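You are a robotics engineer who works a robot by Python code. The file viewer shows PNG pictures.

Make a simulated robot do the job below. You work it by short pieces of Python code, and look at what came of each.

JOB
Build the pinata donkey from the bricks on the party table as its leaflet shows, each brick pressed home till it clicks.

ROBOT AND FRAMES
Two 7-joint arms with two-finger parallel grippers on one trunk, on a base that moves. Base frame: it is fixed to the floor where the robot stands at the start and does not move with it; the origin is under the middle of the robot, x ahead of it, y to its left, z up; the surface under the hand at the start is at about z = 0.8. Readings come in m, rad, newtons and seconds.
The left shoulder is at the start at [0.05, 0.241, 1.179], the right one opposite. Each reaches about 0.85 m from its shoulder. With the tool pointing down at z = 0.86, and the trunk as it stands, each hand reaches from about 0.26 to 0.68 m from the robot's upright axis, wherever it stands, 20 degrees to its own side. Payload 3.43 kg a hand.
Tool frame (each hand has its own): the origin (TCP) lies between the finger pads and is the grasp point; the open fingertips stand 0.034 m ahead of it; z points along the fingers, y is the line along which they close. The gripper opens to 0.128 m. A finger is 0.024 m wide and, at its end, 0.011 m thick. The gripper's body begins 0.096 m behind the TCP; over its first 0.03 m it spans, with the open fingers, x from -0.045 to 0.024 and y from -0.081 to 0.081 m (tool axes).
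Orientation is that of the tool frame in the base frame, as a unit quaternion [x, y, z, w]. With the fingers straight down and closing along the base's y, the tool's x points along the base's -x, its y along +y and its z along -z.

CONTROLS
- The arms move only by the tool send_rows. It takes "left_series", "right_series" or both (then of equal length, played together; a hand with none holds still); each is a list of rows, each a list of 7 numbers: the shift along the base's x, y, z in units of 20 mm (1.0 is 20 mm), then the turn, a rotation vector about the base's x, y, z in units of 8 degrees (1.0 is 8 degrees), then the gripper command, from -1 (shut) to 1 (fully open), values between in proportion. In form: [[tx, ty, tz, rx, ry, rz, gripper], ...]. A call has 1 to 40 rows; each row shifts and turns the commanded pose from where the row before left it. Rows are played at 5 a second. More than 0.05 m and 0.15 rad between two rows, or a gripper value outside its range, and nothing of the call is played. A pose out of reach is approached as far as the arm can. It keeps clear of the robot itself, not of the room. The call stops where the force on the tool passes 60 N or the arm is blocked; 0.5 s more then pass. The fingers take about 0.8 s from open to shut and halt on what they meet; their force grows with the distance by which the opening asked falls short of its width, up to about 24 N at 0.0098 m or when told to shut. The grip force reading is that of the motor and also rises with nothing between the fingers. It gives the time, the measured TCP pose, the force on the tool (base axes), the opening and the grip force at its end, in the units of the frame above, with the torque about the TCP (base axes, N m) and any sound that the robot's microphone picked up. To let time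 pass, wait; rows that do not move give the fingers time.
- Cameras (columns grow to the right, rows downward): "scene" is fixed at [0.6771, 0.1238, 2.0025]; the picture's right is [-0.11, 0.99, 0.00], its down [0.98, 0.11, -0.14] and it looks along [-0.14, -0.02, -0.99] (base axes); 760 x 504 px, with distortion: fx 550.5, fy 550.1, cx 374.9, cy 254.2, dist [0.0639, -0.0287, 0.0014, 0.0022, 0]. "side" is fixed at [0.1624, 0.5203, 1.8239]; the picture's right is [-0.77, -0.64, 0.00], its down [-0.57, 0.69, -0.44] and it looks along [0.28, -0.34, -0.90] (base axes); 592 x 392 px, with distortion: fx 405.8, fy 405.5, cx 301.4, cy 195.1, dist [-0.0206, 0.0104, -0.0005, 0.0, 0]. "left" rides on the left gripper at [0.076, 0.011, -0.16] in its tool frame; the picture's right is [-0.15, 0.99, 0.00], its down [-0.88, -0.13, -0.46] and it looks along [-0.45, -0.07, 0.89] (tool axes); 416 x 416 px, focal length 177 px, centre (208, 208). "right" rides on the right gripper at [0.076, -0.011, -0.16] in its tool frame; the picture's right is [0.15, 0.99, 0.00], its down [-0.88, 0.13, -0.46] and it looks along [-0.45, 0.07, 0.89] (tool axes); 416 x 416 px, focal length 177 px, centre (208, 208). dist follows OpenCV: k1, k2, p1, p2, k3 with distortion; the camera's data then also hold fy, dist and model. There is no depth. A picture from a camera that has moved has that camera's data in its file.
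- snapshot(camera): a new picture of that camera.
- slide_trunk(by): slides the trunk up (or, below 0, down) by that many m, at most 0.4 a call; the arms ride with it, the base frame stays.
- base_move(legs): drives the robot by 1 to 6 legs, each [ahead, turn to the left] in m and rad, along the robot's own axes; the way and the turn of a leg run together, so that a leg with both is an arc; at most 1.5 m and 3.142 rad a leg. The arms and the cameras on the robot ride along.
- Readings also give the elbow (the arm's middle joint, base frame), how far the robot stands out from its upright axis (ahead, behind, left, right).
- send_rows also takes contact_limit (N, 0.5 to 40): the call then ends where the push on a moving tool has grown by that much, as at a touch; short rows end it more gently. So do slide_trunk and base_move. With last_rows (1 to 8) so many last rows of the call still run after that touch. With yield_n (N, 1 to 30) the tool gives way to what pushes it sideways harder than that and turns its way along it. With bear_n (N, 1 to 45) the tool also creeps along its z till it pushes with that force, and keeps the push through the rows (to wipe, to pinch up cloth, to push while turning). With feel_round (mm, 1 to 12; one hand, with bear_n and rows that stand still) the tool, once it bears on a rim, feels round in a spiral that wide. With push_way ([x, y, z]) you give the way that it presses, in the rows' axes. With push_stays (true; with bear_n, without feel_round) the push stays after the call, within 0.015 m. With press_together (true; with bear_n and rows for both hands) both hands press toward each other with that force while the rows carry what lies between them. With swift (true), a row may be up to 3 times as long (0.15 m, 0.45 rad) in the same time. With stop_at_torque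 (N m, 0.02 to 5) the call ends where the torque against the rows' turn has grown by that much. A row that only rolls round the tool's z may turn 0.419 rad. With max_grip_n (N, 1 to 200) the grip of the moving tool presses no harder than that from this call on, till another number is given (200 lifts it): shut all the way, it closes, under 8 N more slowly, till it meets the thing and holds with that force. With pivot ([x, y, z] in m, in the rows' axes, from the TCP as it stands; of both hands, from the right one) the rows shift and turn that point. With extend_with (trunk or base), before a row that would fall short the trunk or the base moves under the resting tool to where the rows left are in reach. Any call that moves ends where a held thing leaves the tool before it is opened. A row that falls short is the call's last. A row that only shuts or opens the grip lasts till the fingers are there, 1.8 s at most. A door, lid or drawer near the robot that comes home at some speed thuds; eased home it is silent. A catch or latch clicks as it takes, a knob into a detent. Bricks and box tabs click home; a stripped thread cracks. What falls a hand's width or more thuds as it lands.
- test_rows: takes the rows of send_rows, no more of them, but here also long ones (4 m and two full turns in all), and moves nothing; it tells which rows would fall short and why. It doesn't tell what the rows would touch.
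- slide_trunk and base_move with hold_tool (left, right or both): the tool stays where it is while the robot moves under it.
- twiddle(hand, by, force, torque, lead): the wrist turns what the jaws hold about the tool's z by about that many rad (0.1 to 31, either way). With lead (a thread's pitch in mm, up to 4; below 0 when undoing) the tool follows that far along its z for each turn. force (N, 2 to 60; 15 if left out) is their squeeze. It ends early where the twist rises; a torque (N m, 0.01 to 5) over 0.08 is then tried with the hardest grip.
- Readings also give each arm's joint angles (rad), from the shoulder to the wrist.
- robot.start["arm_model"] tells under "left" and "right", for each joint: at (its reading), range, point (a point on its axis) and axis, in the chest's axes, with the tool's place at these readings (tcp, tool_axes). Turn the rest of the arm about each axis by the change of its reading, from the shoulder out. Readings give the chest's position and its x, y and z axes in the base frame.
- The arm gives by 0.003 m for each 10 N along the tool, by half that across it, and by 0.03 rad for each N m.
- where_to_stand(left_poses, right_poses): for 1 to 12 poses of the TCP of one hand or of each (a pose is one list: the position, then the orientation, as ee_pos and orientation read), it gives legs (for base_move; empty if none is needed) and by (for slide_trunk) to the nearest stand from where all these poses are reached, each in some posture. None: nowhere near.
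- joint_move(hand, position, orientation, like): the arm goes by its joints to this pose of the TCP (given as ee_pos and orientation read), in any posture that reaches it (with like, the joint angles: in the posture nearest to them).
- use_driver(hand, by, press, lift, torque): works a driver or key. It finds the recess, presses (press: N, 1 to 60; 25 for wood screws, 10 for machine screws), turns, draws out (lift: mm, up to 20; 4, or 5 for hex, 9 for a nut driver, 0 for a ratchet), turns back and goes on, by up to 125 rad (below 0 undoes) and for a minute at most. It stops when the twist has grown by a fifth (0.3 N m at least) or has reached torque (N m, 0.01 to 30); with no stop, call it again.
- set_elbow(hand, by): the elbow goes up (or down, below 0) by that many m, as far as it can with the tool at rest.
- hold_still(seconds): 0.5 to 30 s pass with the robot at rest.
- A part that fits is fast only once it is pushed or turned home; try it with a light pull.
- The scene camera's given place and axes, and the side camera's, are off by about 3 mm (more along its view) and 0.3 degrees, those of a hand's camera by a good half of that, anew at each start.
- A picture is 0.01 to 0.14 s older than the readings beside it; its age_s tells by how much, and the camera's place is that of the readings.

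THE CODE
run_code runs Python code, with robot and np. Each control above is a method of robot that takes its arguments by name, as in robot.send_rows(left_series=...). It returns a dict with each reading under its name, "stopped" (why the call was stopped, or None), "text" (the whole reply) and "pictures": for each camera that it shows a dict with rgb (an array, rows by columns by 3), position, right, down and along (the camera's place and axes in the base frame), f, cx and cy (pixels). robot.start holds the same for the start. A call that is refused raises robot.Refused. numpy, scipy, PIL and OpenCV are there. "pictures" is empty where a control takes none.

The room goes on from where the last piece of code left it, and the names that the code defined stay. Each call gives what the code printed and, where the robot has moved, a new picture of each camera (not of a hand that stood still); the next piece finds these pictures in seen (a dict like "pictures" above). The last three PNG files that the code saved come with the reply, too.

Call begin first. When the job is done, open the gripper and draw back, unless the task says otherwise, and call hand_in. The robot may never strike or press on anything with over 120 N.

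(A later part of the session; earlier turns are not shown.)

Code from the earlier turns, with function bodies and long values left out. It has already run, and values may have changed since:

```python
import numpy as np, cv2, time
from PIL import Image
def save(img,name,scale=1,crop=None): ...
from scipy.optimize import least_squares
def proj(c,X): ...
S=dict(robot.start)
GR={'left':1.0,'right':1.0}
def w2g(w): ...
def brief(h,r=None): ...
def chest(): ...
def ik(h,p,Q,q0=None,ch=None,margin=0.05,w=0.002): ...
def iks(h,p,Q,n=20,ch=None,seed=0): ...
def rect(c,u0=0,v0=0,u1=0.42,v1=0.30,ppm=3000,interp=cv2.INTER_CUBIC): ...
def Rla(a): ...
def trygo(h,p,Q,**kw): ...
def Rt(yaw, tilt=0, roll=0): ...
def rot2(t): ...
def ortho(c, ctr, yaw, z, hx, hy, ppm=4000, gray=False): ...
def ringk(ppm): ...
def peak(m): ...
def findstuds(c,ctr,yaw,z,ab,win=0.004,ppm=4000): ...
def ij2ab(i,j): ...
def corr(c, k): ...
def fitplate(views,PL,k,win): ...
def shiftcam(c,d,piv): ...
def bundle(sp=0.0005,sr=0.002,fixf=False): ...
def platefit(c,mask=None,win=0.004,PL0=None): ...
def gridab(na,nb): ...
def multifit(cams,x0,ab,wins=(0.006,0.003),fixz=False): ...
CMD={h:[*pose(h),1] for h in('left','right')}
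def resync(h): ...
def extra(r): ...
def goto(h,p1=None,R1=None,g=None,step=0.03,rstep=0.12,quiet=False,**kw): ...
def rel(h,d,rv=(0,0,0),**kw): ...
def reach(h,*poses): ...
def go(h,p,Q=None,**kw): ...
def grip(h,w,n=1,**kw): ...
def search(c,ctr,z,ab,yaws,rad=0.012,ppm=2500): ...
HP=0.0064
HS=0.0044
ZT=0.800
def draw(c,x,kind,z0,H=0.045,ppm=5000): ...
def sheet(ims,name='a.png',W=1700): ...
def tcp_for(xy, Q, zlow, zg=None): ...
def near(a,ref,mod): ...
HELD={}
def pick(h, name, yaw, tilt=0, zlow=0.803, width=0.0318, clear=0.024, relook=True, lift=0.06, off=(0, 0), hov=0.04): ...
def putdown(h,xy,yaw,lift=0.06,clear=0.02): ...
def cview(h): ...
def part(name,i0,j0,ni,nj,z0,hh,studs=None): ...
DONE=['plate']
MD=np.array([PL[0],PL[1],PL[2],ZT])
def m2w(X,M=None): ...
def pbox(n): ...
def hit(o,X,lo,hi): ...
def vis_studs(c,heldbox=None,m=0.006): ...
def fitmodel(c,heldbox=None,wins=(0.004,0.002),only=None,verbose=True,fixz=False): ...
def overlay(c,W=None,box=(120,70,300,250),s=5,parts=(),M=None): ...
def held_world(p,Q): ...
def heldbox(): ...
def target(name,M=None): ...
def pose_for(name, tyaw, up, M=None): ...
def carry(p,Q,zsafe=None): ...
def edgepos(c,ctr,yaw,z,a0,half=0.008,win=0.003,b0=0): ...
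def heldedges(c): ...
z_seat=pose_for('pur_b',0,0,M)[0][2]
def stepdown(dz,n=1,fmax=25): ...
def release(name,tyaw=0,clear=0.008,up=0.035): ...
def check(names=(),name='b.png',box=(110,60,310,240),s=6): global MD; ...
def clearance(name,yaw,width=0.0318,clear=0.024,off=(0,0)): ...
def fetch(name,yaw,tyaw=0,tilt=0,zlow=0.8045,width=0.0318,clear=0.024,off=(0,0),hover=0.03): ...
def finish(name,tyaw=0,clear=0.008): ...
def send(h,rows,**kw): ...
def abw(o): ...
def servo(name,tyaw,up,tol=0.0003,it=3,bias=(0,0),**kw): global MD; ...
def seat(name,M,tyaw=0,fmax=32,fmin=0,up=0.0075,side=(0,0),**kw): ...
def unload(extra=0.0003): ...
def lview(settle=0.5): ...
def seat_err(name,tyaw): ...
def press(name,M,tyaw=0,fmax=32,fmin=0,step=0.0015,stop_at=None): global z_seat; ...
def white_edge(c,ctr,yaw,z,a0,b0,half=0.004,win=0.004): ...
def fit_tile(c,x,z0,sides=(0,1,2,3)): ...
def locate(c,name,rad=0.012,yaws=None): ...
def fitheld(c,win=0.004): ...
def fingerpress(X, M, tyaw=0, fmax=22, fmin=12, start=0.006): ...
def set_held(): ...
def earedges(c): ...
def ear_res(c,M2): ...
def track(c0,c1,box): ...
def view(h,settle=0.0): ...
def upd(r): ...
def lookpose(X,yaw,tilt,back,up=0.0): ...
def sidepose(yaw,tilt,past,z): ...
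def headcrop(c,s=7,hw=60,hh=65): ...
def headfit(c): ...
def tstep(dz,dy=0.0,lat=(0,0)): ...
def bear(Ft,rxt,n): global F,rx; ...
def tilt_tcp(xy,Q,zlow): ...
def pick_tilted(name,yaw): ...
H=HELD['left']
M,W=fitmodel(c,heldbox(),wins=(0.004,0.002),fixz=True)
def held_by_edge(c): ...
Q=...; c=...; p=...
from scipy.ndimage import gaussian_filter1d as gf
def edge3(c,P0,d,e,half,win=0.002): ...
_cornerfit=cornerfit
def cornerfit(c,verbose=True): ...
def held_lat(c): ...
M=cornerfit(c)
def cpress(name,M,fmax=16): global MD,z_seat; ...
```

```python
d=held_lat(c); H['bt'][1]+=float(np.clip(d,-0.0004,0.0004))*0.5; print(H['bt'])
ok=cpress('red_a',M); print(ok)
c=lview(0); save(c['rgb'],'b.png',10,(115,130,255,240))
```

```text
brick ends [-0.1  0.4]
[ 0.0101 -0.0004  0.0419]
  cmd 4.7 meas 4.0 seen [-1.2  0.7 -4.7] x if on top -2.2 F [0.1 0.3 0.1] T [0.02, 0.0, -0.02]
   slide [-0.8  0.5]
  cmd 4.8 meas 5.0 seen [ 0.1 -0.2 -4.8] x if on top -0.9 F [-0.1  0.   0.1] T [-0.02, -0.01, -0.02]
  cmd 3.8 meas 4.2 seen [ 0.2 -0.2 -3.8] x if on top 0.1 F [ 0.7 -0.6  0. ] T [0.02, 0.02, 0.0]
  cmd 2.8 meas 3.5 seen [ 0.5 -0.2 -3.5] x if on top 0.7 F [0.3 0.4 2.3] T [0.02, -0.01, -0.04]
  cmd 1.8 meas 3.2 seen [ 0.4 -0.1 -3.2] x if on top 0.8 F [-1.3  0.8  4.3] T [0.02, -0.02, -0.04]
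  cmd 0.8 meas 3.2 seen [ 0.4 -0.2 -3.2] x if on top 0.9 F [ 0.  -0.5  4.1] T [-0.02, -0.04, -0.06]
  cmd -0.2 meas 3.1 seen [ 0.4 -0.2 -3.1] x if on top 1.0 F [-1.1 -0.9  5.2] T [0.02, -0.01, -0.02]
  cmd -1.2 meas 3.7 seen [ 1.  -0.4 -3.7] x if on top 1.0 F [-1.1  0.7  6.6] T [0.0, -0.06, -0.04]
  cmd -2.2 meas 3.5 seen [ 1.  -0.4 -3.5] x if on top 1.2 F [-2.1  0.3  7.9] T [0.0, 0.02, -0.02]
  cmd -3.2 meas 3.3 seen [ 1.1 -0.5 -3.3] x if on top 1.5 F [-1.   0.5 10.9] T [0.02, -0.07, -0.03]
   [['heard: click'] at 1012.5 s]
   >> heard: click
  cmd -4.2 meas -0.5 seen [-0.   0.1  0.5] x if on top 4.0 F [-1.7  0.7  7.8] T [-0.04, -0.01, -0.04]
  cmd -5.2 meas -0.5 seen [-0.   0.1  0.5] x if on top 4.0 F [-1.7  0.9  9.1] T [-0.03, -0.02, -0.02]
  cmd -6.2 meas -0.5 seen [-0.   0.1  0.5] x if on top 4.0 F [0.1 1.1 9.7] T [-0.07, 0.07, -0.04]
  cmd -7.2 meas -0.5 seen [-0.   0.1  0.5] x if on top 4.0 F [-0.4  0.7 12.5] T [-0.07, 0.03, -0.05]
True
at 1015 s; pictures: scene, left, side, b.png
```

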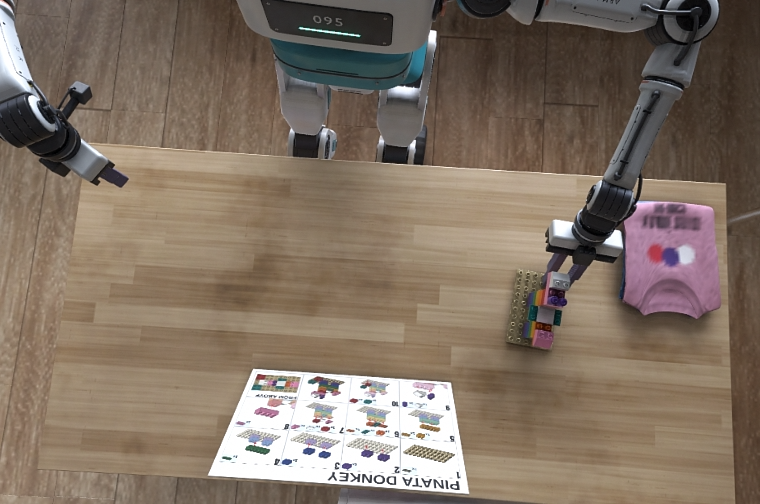

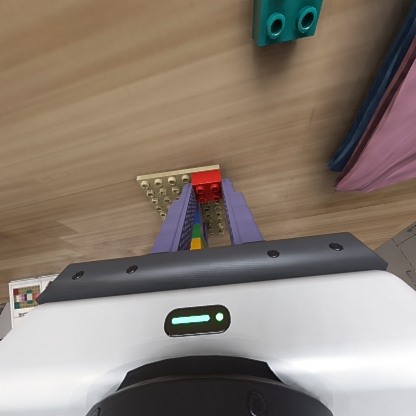

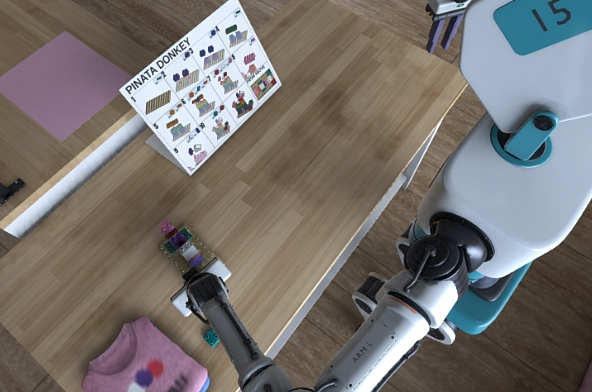

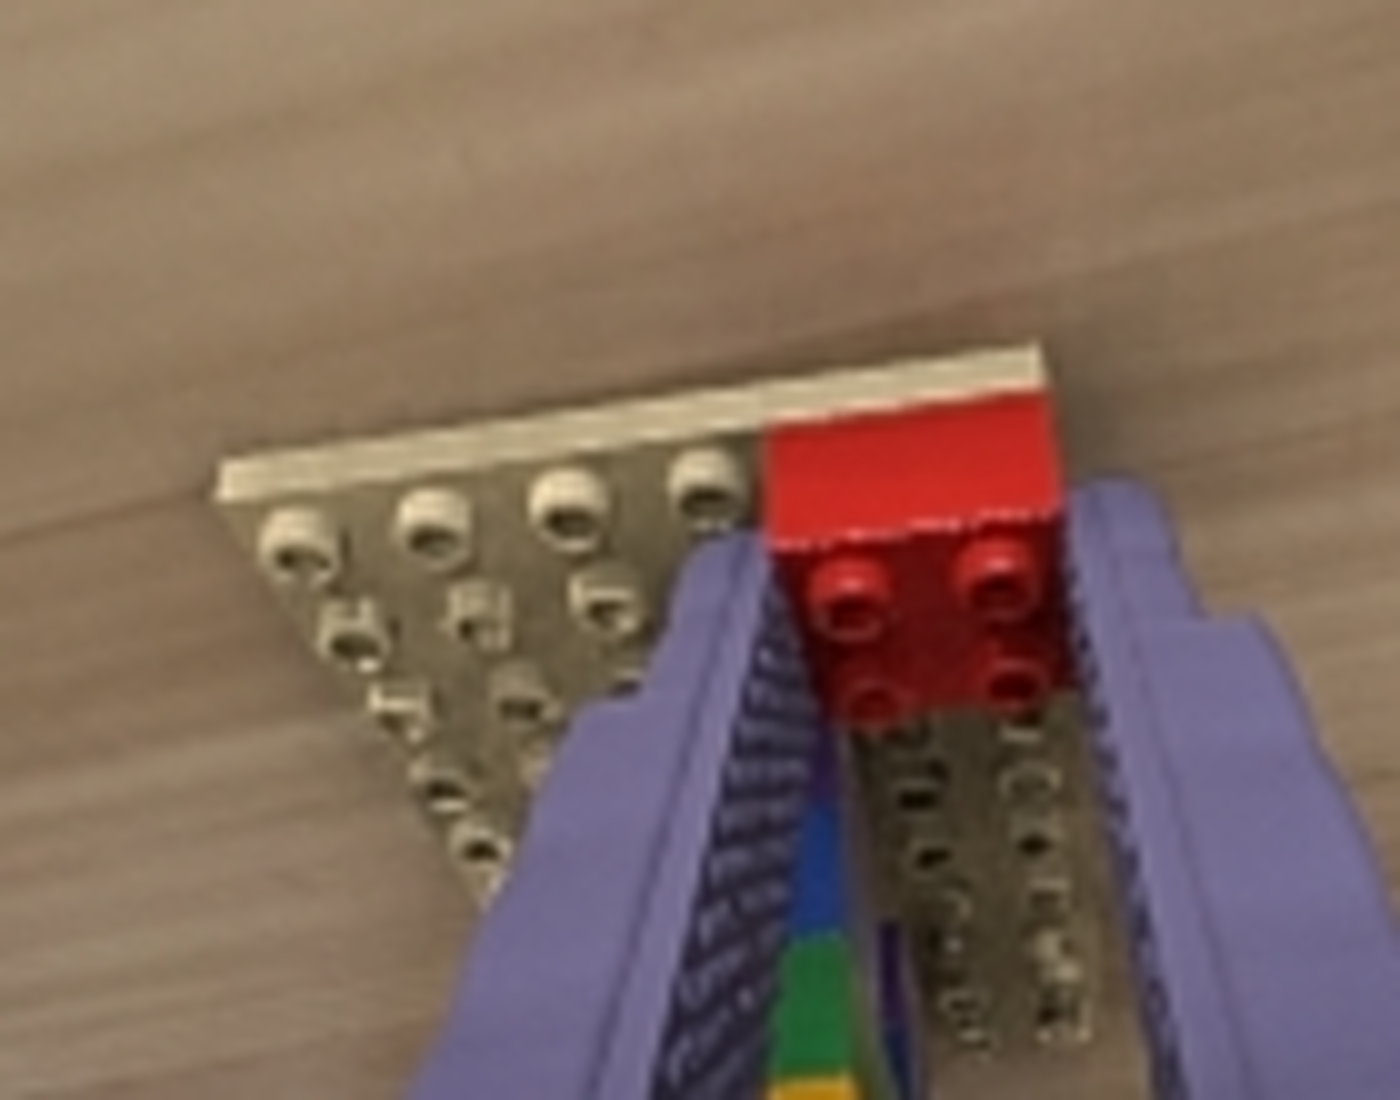

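```python
def crelease(name):
    unload(-0.0003); grip('left',0.040); Q=CMD['left'][1]
    r=rel('left',Q.apply([0,0,-0.035]),step=0.006,contact_limit=4,quiet=True); assert not r['stopped']
    r=rel('left',abw([0.06,0])+[0,0,0.01],step=0.015,quiet=True); HELD['left']=None; DONE.append(name)
crelease('red_a'); brief('left')
go('left',[0.42,0.555,0.90],Rt(-4),g=w2g(0.06),quiet=True,step=0.02); c=lview(); ims=[locate(c,'teal22',0.006,np.radians(np.arange(-12,5,1.5)))]
ims+=pick_tilted('teal22',-4); sheet(ims)
```

```text
left t=1015.8 p [0.5143 0.4953 0.8477] rv [ -1.16 -28.14  -4.05] F [-0.2, 0.3, 2.7] T [-0.01, -0.05, -0.03] w 0.0305 gf 24.2 stop None
left t=1020.0 p [0.4375 0.5011 0.889 ] rv [ -1.16 -28.03  -4.05] F [0.0, 0.5, 0.6] T [0.01, -0.01, 0.01] w 0.0396 gf 0.0 stop None
teal22 score 0.54 [0.3955 0.5641] yaw -3.5 [np.int64(4)] 0.04 moved [-2.8 -0.1]
left t=1027.1 p [0.3865 0.5647 0.8419] rv [ -0.81 -28.01  -3.7 ] F [0.5, 0.8, 0.4] T [0.03, -0.04, 0.0] w 0.031 gf 24.3 stop None
from pick [10.4907 -0.5    41.8328]
 held teal22 in tool mm [10.06 -0.26 42.06] dyaw -0.19 [np.int64(3)] e 0.11
 held teal22 in tool mm [10.17 -0.24 42.  ] dyaw -0.07 [np.int64(3)] e 0.09
at 1029 s; pictures: scene, left, side, a.png
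```

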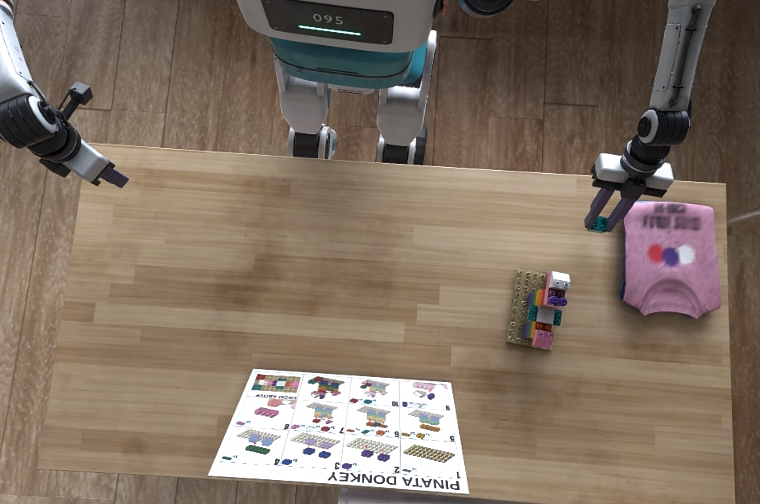

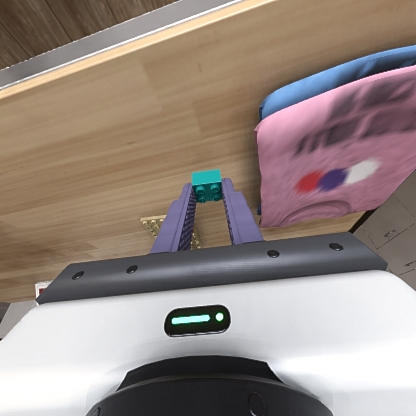

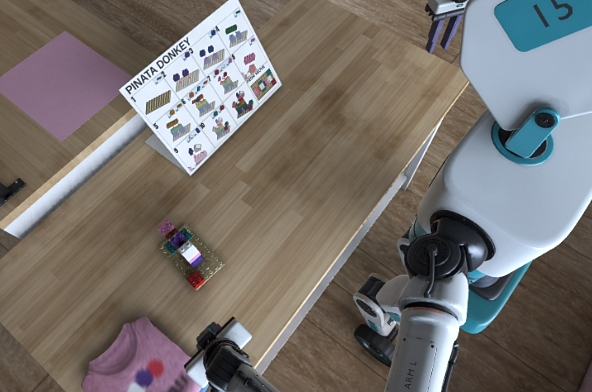

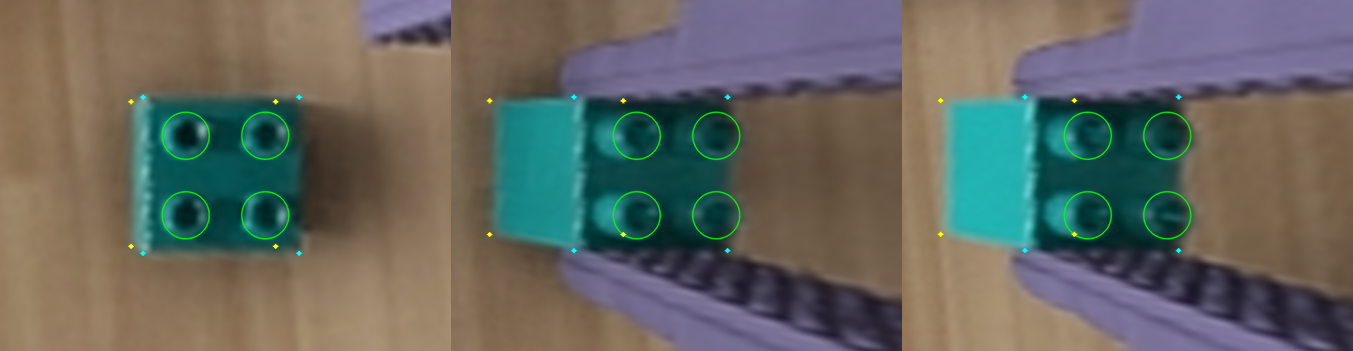

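```python
import inspect
print(MD, HELD['left'])
print(CMD)
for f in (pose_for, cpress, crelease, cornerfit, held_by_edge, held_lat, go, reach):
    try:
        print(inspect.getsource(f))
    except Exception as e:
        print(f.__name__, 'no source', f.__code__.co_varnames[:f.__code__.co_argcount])
H=HELD['left']; H['bt']=np.array([0.0102,-0.00045,0.0419])
p,Q=pose_for('teal22',0,0.03); pf=p+abw([0.065,0])
print(p,pf,Q)
print(reach('left',pf,Q))
robot.snapshot(camera='scene')
```

```text
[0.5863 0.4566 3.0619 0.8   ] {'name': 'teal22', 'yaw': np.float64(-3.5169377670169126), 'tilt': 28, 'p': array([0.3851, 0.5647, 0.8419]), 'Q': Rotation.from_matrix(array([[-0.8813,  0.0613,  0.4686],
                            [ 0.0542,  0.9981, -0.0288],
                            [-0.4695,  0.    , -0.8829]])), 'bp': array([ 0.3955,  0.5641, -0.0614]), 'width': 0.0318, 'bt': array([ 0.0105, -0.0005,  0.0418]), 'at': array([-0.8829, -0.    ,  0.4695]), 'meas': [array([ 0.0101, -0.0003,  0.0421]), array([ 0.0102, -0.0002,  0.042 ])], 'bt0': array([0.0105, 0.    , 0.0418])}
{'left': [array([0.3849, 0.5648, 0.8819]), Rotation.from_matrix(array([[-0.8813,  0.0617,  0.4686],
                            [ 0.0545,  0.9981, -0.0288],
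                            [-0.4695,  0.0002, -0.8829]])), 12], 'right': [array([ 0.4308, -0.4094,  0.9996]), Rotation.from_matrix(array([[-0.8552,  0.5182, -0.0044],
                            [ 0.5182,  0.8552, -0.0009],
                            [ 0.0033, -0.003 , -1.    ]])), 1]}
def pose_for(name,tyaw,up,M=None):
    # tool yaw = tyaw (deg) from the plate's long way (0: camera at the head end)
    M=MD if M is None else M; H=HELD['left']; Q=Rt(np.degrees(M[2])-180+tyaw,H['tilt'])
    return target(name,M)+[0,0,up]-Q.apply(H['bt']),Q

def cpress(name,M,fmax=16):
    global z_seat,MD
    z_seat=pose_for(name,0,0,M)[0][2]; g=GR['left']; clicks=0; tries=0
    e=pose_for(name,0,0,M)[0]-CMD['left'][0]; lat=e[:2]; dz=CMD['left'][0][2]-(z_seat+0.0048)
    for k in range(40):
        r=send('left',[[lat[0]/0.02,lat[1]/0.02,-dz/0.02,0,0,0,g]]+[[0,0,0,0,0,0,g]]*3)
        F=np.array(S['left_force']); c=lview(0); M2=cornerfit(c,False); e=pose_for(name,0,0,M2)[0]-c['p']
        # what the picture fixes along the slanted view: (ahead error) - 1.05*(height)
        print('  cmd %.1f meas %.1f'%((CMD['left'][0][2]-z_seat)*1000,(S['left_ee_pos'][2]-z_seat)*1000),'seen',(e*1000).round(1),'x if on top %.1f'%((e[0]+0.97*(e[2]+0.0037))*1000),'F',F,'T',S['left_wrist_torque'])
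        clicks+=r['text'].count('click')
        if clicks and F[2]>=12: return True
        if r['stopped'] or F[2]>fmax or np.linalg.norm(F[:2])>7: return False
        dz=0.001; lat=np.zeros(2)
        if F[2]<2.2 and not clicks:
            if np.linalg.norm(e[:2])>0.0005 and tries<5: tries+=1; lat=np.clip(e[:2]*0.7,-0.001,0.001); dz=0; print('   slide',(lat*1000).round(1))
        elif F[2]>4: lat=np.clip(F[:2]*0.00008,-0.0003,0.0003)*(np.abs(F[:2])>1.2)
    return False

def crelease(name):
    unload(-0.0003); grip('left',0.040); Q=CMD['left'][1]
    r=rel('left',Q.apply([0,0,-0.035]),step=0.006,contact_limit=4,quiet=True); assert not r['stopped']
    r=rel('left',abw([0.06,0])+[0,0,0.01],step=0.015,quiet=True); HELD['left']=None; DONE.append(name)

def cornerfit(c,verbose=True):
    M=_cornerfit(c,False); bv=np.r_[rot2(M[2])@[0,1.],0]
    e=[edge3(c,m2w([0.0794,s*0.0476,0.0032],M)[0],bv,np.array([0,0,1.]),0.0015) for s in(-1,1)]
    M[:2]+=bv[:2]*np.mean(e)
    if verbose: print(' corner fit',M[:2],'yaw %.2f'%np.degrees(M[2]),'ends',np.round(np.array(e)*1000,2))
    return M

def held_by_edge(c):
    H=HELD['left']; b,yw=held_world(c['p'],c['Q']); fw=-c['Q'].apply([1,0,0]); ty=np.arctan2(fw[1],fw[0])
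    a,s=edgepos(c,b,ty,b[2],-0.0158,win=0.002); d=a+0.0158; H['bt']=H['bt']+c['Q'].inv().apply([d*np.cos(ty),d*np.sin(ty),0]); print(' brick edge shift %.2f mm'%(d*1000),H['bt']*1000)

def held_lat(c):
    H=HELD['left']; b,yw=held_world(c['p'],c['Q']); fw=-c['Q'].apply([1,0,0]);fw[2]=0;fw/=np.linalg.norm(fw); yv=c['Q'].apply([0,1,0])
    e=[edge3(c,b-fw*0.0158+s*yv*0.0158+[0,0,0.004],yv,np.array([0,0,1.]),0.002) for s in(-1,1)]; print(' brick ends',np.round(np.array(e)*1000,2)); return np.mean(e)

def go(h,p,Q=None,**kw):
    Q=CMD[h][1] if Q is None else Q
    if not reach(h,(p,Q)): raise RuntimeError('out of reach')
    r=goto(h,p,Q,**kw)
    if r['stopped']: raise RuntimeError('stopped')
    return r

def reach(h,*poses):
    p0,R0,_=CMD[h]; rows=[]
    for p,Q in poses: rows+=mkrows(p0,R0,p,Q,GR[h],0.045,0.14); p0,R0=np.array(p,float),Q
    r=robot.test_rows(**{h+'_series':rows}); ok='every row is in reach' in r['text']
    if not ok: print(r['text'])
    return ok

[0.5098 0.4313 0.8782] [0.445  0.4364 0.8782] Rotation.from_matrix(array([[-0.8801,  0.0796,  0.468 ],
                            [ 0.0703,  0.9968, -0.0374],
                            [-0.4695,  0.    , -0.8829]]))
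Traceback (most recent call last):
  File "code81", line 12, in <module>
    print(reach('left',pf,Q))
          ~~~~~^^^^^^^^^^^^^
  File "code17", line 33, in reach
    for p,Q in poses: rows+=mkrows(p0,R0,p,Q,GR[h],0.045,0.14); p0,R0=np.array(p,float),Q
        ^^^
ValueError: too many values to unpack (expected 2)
at 1029 s; pictures: none, as the robot has not moved
```

```python
p,Q=pose_for('teal22',0,0.03); pf=p+abw([0.065,0])
go('left',pf,Q,step=0.02)
go('left',p+abw([0.03,0])-[0,0,0.015],Q,step=0.006,contact_limit=3)
c=lview(); print(c['p'])
```

```text
left t=1031.2 p [0.4454 0.4359 0.8775] rv [ -1.39 -28.    -4.4 ] F [0.1, -0.3, 0.4] T [-0.04, -0.01, 0.01] w 0.0309 gf 24.0 stop None
left t=1033.2 p [0.4808 0.4352 0.864 ] rv [ -1.39 -28.    -4.4 ] F [-0.5, -0.1, 0.2] T [-0.01, 0.02, 0.0] w 0.0309 gf 24.4 stop None
[0.48   0.4338 0.8633]
at 1034 s; pictures: scene, left, side
```

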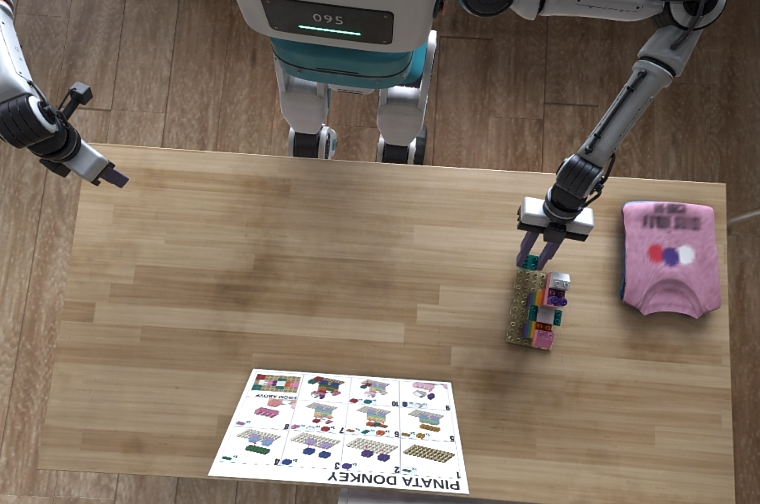

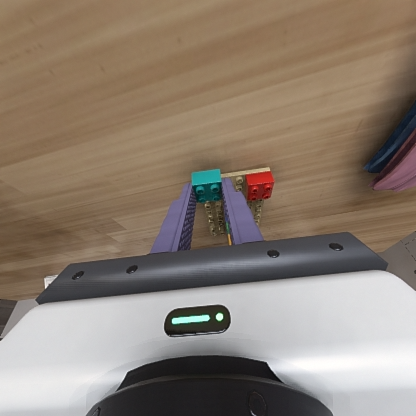

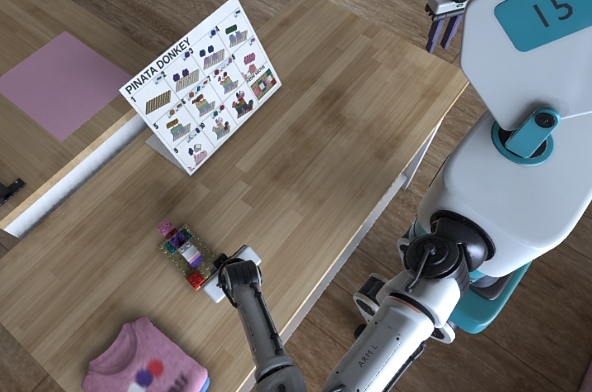

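```python
p,Q=pose_for('teal22',0,0.014); go('left',p,Q,step=0.004,contact_limit=3)
c=lview(); bt_keep=H['bt'].copy(); held_by_edge(c); print(held_lat(c)); M=cornerfit(c); print(M, MD)
overlay(c,None,parts=['teal22','plate'],M=M,box=(180,155,290,235),s=9)
```

```text
left t=1035.6 p [0.5086 0.4321 0.8618] rv [ -1.39 -28.    -4.4 ] F [-0.5, -0.7, 0.0] T [-0.01, 0.0, -0.03] w 0.0309 gf 23.7 stop None
 brick edge shift 0.80 mm [ 9.4937 -0.4498 42.2756]
 brick ends [0.2 0.2]
0.00019999999999999445
 corner fit [0.5862 0.4576] yaw 175.48 ends [ 0.1 -0. ]
[0.5862 0.4576 3.0627 0.8   ] [0.5863 0.4566 3.0619 0.8   ]
at 1036 s; pictures: scene, left, side
```

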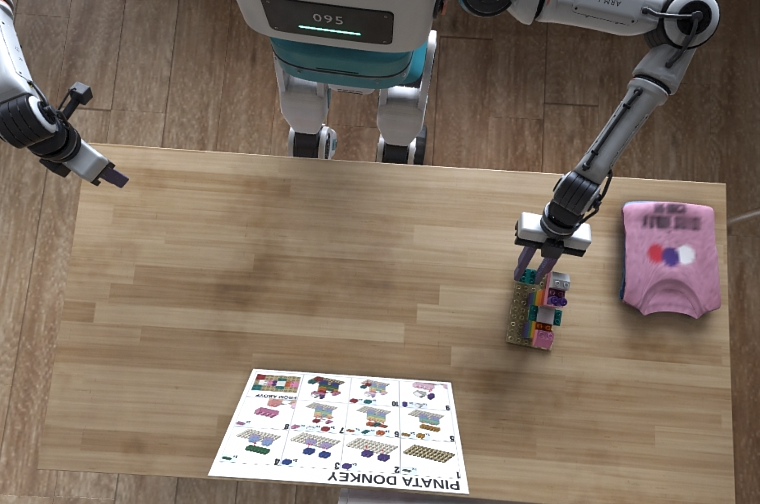

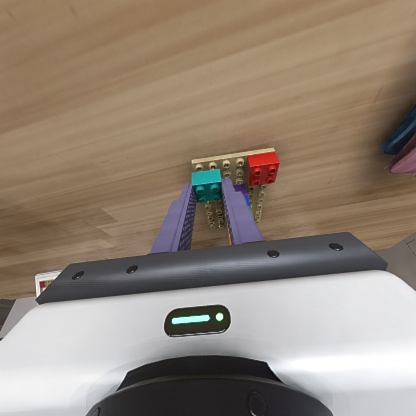

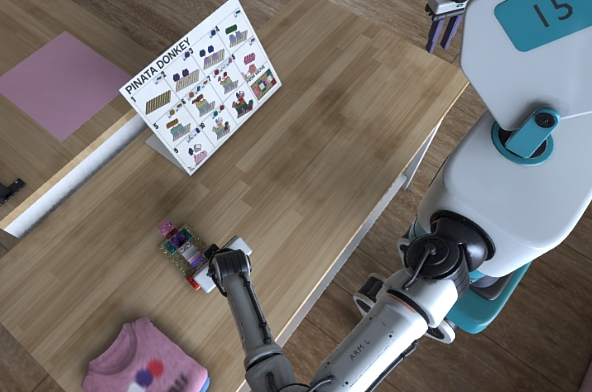

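```python
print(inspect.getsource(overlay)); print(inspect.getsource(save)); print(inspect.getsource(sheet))
im=overlay(c,None,parts=['teal22','plate'],M=M,box=(180,140,290,220),s=9)
print(type(im))
```

```text
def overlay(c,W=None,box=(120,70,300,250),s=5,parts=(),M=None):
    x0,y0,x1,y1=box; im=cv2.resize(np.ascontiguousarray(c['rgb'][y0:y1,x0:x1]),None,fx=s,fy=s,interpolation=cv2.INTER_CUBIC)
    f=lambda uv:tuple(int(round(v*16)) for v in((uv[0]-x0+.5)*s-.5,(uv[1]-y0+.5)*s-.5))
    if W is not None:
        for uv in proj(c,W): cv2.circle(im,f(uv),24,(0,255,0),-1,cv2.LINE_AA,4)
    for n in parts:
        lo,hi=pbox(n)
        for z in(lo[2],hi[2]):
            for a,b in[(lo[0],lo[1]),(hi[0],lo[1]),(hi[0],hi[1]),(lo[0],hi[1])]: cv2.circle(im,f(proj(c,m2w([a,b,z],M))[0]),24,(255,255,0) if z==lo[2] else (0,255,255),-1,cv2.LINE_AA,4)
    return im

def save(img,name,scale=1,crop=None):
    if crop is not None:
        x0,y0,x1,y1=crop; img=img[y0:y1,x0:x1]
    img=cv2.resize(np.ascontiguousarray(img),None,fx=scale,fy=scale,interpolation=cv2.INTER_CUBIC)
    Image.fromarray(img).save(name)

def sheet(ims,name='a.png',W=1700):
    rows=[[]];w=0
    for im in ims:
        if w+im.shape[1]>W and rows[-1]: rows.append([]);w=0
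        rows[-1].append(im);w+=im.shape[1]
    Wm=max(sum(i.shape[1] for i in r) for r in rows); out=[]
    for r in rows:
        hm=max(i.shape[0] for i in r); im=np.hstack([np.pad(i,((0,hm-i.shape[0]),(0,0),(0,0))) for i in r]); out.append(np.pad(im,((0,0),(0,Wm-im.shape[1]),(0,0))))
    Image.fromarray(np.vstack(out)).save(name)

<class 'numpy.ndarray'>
at 1036 s; pictures: none, as the robot has not moved
```

```python
Wst=np.array([m2w([(i-4.5)*0.0159,(j-2.5)*0.0159,0.0064+0.0034],M)[0] for i in (8,9) for j in range(6)])
im=overlay(c,Wst,parts=['teal22','plate'],M=M,box=(180,140,290,220),s=9)
sheet([im],'a.png')
print(pbox('plate'),pbox('teal22'))
```

```text
(array([-0.0795, -0.0477,  0.    ]), array([0.0795, 0.0477, 0.0064])) (array([0.0477, 0.0159, 0.0064]), array([0.0795, 0.0477, 0.0255]))
at 1036 s; pictures: a.png
```

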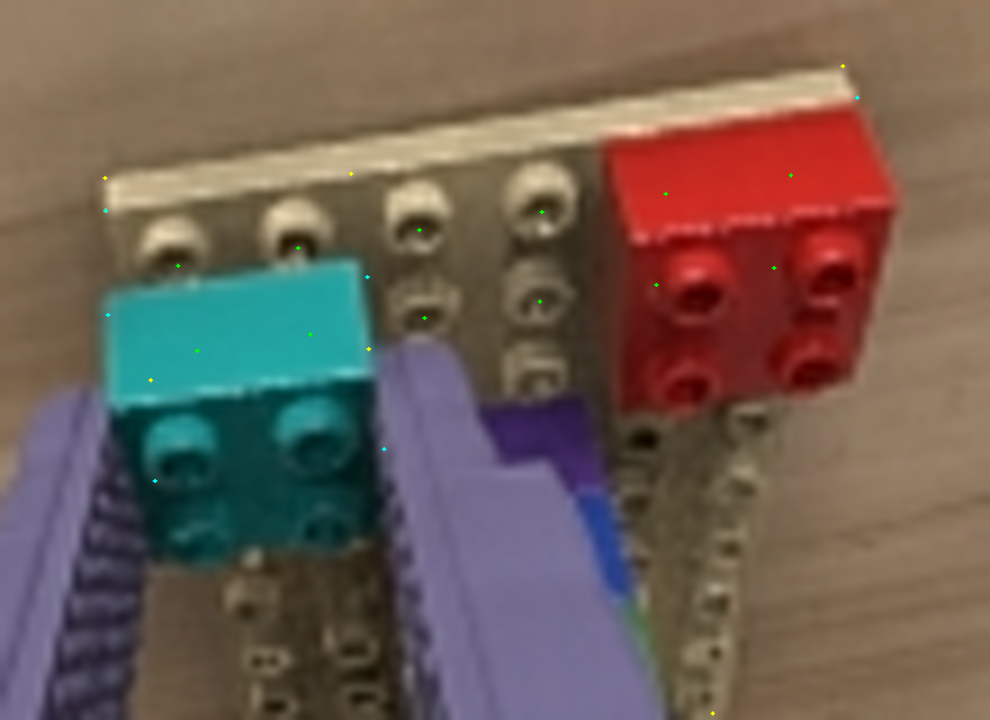

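```python
H['bt'][1]+=0.0002; MD[:3]=M[:3]
for k in range(2):
    p,Q=pose_for('teal22',0,0.0075,M); go('left',p,Q,step=0.004,contact_limit=3); c=lview(); M=cornerfit(c)
    print('err',((pose_for('teal22',0,0.0075,M)[0]-c['p'])*1000).round(2))
bt1=H['bt'].copy(); held_by_edge(c); print(held_lat(c)); H['bt']=(H['bt']+bt1)/2
Wst=np.array([m2w([(i-4.5)*0.0159,(j-2.5)*0.0159,0.0064+0.0034],M)[0] for i in (8,9) for j in range(6)])
sheet([overlay(c,Wst,parts=['teal22','plate'],M=M,box=(180,140,290,220),s=9)],'a.png')
```

```text
left t=1036.9 p [0.5083 0.4322 0.8559] rv [ -1.39 -28.14  -4.52] F [0.1, -1.0, -0.2] T [0.01, 0.0, -0.01] w 0.0309 gf 24.4 stop None
 corner fit [0.587  0.4568] yaw 175.45 ends [-0.   0.3]
err [ 0.84 -0.74 -0.02]
left t=1037.9 p [0.5086 0.4329 0.8546] rv [ -1.51 -28.03  -4.52] F [0.6, 0.2, 1.0] T [0.01, 0.0, -0.04] w 0.0309 gf 23.7 stop None
 corner fit [0.5862 0.457 ] yaw 175.48 ends [-0.   0.6]
err [-0.67 -0.06  0.09]
 brick edge shift -0.20 mm [ 9.6702 -0.2499 42.1817]
 brick ends [-0.1 -0. ]
-5.000000000000512e-05
at 1038 s; pictures: scene, left, side, a.png
```

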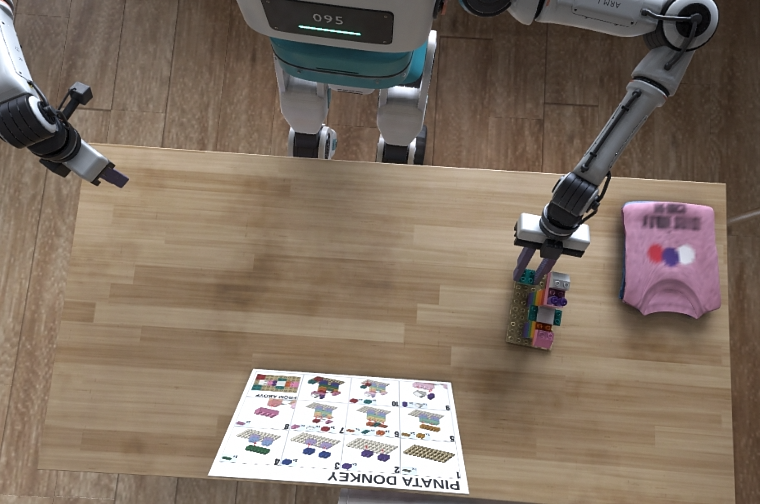

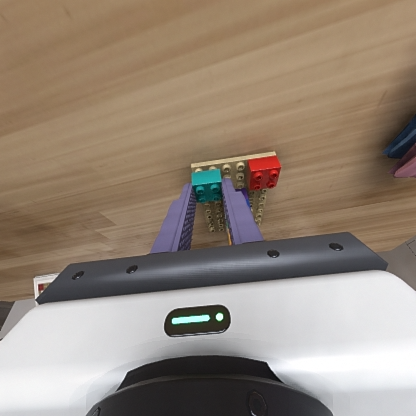

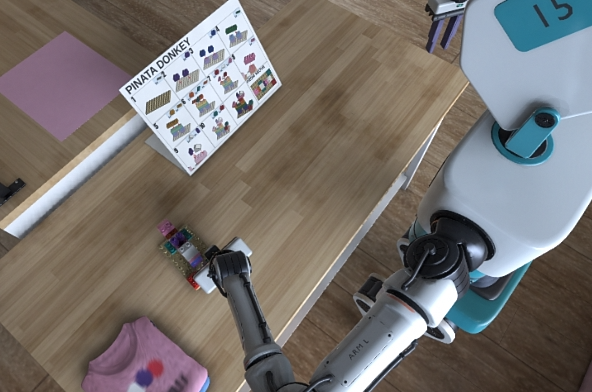

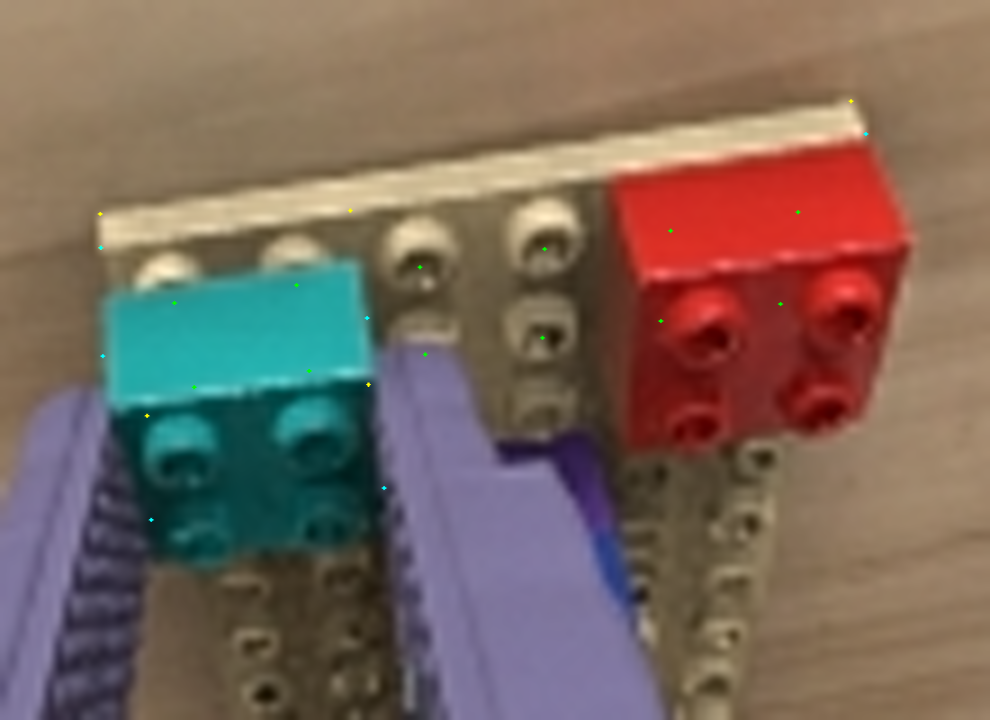

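```python
M[0]=0.5865
ok=cpress('teal22',M); print(ok)
c=lview(); save(c['rgb'],'a.png',9,(180,140,290,220))
```

```text
cmd 4.8 meas 4.5 seen [-0.8 -0.2 -4.8] x if on top -1.9 F [ 0.2  0.4 -0.1] T [0.0, 0.01, -0.01]
   slide [-0.6 -0.1]
  cmd 4.9 meas 6.7 seen [ 0.4  0.3 -4.9] x if on top -0.8 F [0.6 0.2 0. ] T [0.02, 0.03, 0.02]
Traceback (most recent call last):
  File "code78", line 25, in cpress
    F=np.array(S['left_force']); c=lview(0); M2=cornerfit(c,False); e=pose_for(name,0,0,M2)[0]-c['p']
                                                ~~~~~~~~~^^^^^^^^^
  File "code78", line 10, in cornerfit
    M=_cornerfit(c,False); bv=np.r_[rot2(M[2])@[0,1.],0]
  File "code77", line 9, in cornerfit
    E=np.array(E); o,uv,_=findstuds(c,M[:2],M[2],ZT+HP+HS-0.001,X[:,:2],0.003); ok=o[:,2]>0.15
                          ~~~~~~~~~^^^^^^^^^^^^^^^^^^^^^^^^^^^^^^^^^^^^^^^^^^^
  File "code13", line 21, in findstuds
    ab=np.asarray(ab,float); hx=np.abs(ab[:,0]).max()+0.016; hy=np.abs(ab[:,1]).max()+0.016
                                ~~~~~~~~~~~~~~~~~~~^^
ValueError: zero-size array to reduction operation maximum which has no identity
at 1041 s; pictures: scene, left, side
```

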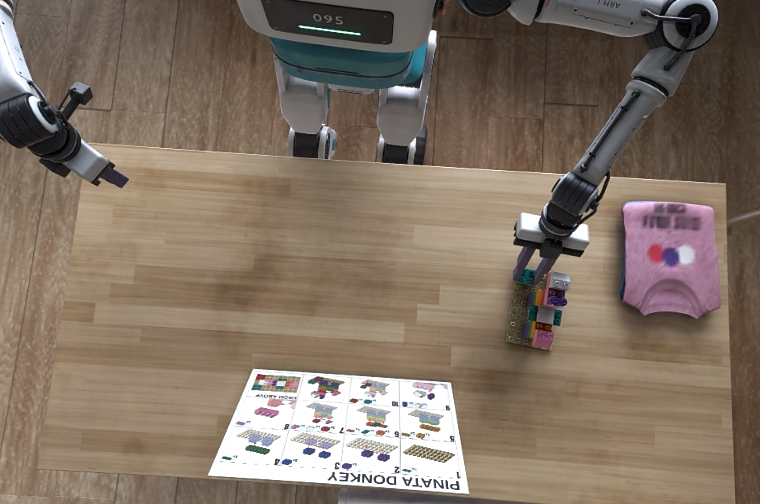

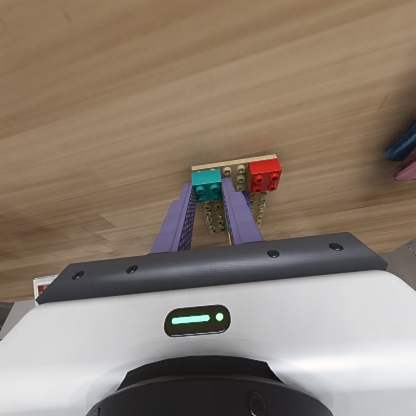

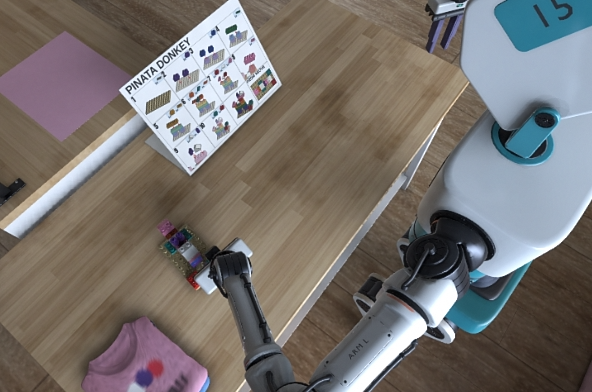

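```python
print(S['left_force'], S['left_ee_pos'], (CMD['left'][0][2]-z_seat)*1000)
c=lview(); sheet([overlay(c,None,parts=['teal22','plate'],M=M,box=(180,140,290,220),s=9)],'a.png')
```

```text
[0.2, -0.5, -0.3] [0.5083, 0.4322, 0.851] 3.844442818908722
at 1042 s; pictures: scene, side, a.png
```

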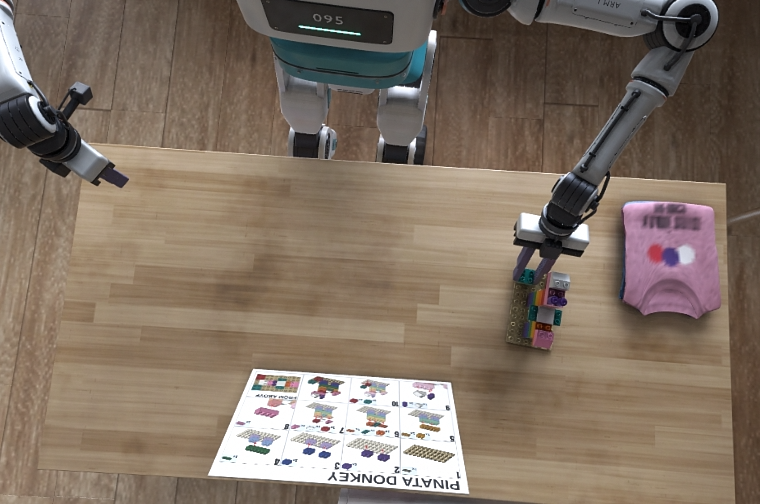

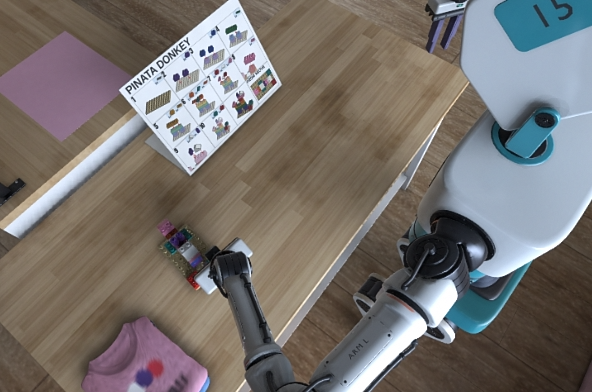

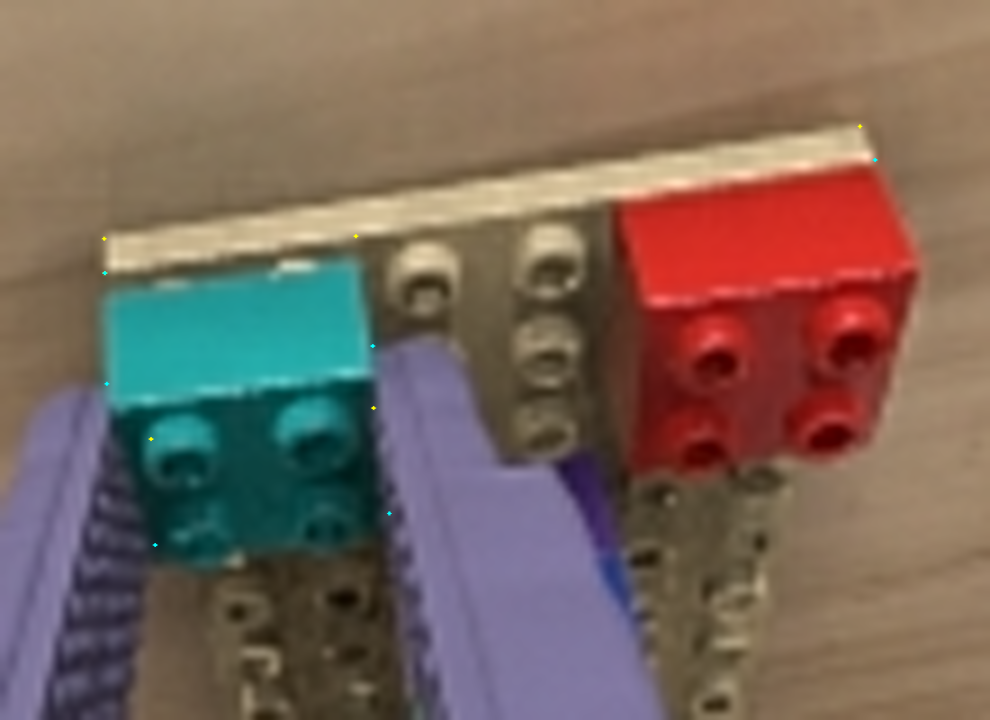

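```python
XFIX=np.array([[(i-4.5)*0.0159,(j-2.5)*0.0159,HP+HS] for i,j in((9,2),(9,3),(8,2))])
def _cornerfit(c,verbose=True):
    M=MD.copy(); M[3]=ZT; X=XFIX
    for it in range(2):
        bs=np.array([-0.036,-0.018,0,0.018,0.036]); E=[]
        for b in bs:
            a,s=edgepos(c,M,M[2],ZT,0.0794,half=0.008,win=0.003 if it==0 else 0.002,b0=b); E.append(np.r_[rot2(M[2])@[a,b]+M[:2]])
        E=np.array(E); o,uv,_=findstuds(c,M[:2],M[2],ZT+HP+HS-0.001,X[:,:2],0.003); ok=o[:,2]>0.15
        if not ok.any(): ok[0]=True
        def res(v):
            ea=((E-v[:2])@rot2(v[2]))[:,0]-0.0794
            return np.r_[ea/0.00015,(proj(c,m2w(X[ok]+[0,0,v[3]],np.r_[v[:3],ZT]))-uv[ok]).ravel()/0.15,(v[3]+0.001)/0.001,(v[2]-MD[2])/0.005]
        s=least_squares(res,np.r_[M[:3],-0.001],loss='soft_l1',x_scale=0.001); M[:3]=s.x[:3]
    if verbose: print(' corner fit',M[:2],'yaw %.2f'%np.degrees(M[2]),'stud dz %.1f'%(s.x[3]*1000),'n',ok.sum(),'edge res',(s.fun[:5]*0.15).round(2))
    return M
_cornerfit(c); M=cornerfit(c); e=pose_for('teal22',0,0,M)[0]-c['p']; print((e*1000).round(2))
if np.linalg.norm(e[:2])<0.0012:
    ok=cpress('teal22',M); print(ok)
    c=lview(); save(c['rgb'],'a.png',9,(180,140,290,220))
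```

```text
corner fit [0.5863 0.4569] yaw 175.42 stud dz -1.6 n 3 edge res [-0.   -0.01  0.08 -0.03 -0.04]
 corner fit [0.5863 0.4571] yaw 175.42 ends [-0.1 -0.2]
[ 0.27  0.21 -3.84]
  cmd 4.8 meas 5.3 seen [ 0.1  0.2 -4.8] x if on top -1.0 F [ 0.3  0.4 -0.2] T [-0.03, -0.03, 0.01]
  cmd 3.9 meas 4.4 seen [ 0.3  0.1 -3.9] x if on top 0.1 F [-0.5  0.4 -0.6] T [0.03, -0.03, 0.01]
  cmd 3.0 meas 3.7 seen [-0.1 -0.4 -3. ] x if on top 0.6 F [0.1 0.3 0.7] T [0.02, -0.05, 0.01]
  cmd 2.0 meas 3.7 seen [-1.1 -0.4 -2. ] x if on top 0.6 F [1.2 0.1 2. ] T [-0.01, -0.04, 0.07]
   slide [-0.7 -0.3]
  cmd 2.0 meas 3.7 seen [ 0.8 -0.1 -3.7] x if on top 0.8 F [1.1 1.  2.9] T [0.01, -0.1, 0.02]
  cmd 1.0 meas 3.5 seen [ 0.8 -0.  -3.5] x if on top 1.0 F [1.4 0.  4.3] T [-0.01, -0.08, 0.02]
  cmd -0.0 meas 3.3 seen [ 0.7 -0.  -3.3] x if on top 1.1 F [-2.1  0.2  6.8] T [-0.02, -0.05, 0.03]
  cmd -1.0 meas 3.2 seen [ 0.8 -0.  -3.2] x if on top 1.3 F [-0.8  0.1  7.9] T [-0.02, -0.01, 0.03]
  cmd -2.0 meas 2.5 seen [ 0.3 -0.  -2.5] x if on top 1.4 F [-1.7  0.2  9.5] T [-0.03, -0.05, 0.01]
  cmd -3.0 meas 2.5 seen [ 0.3 -0.1 -2.5] x if on top 1.5 F [-1.7  0.6 10.4] T [-0.03, -0.06, 0.04]
  cmd -4.0 meas 2.2 seen [ 0.3 -0.1 -2.2] x if on top 1.7 F [-1.6  0.7 11. ] T [-0.01, -0.06, 0.01]
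   [['heard: click'] at 1052.4 s]
   >> heard: click
  cmd -5.0 meas 0.4 seen [ 0.9 -0.1 -0.4] x if on top 4.1 F [-1.6  0.1  8.9] T [-0.03, -0.07, 0.04]
  cmd -6.0 meas 0.3 seen [ 0.8 -0.2 -0.3] x if on top 4.1 F [-0.1  0.   8.4] T [0.02, -0.08, 0.01]
  cmd -7.0 meas 0.3 seen [ 0.8 -0.1 -0.3] x if on top 4.1 F [-0.4  0.8 10.5] T [0.07, -0.01, 0.03]
  cmd -8.0 meas 0.3 seen [ 0.8 -0.2 -0.3] x if on top 4.1 F [-0.9  0.2 14. ] T [0.08, -0.01, 0.02]
True
at 1056 s; pictures: scene, left, side, a.png
```

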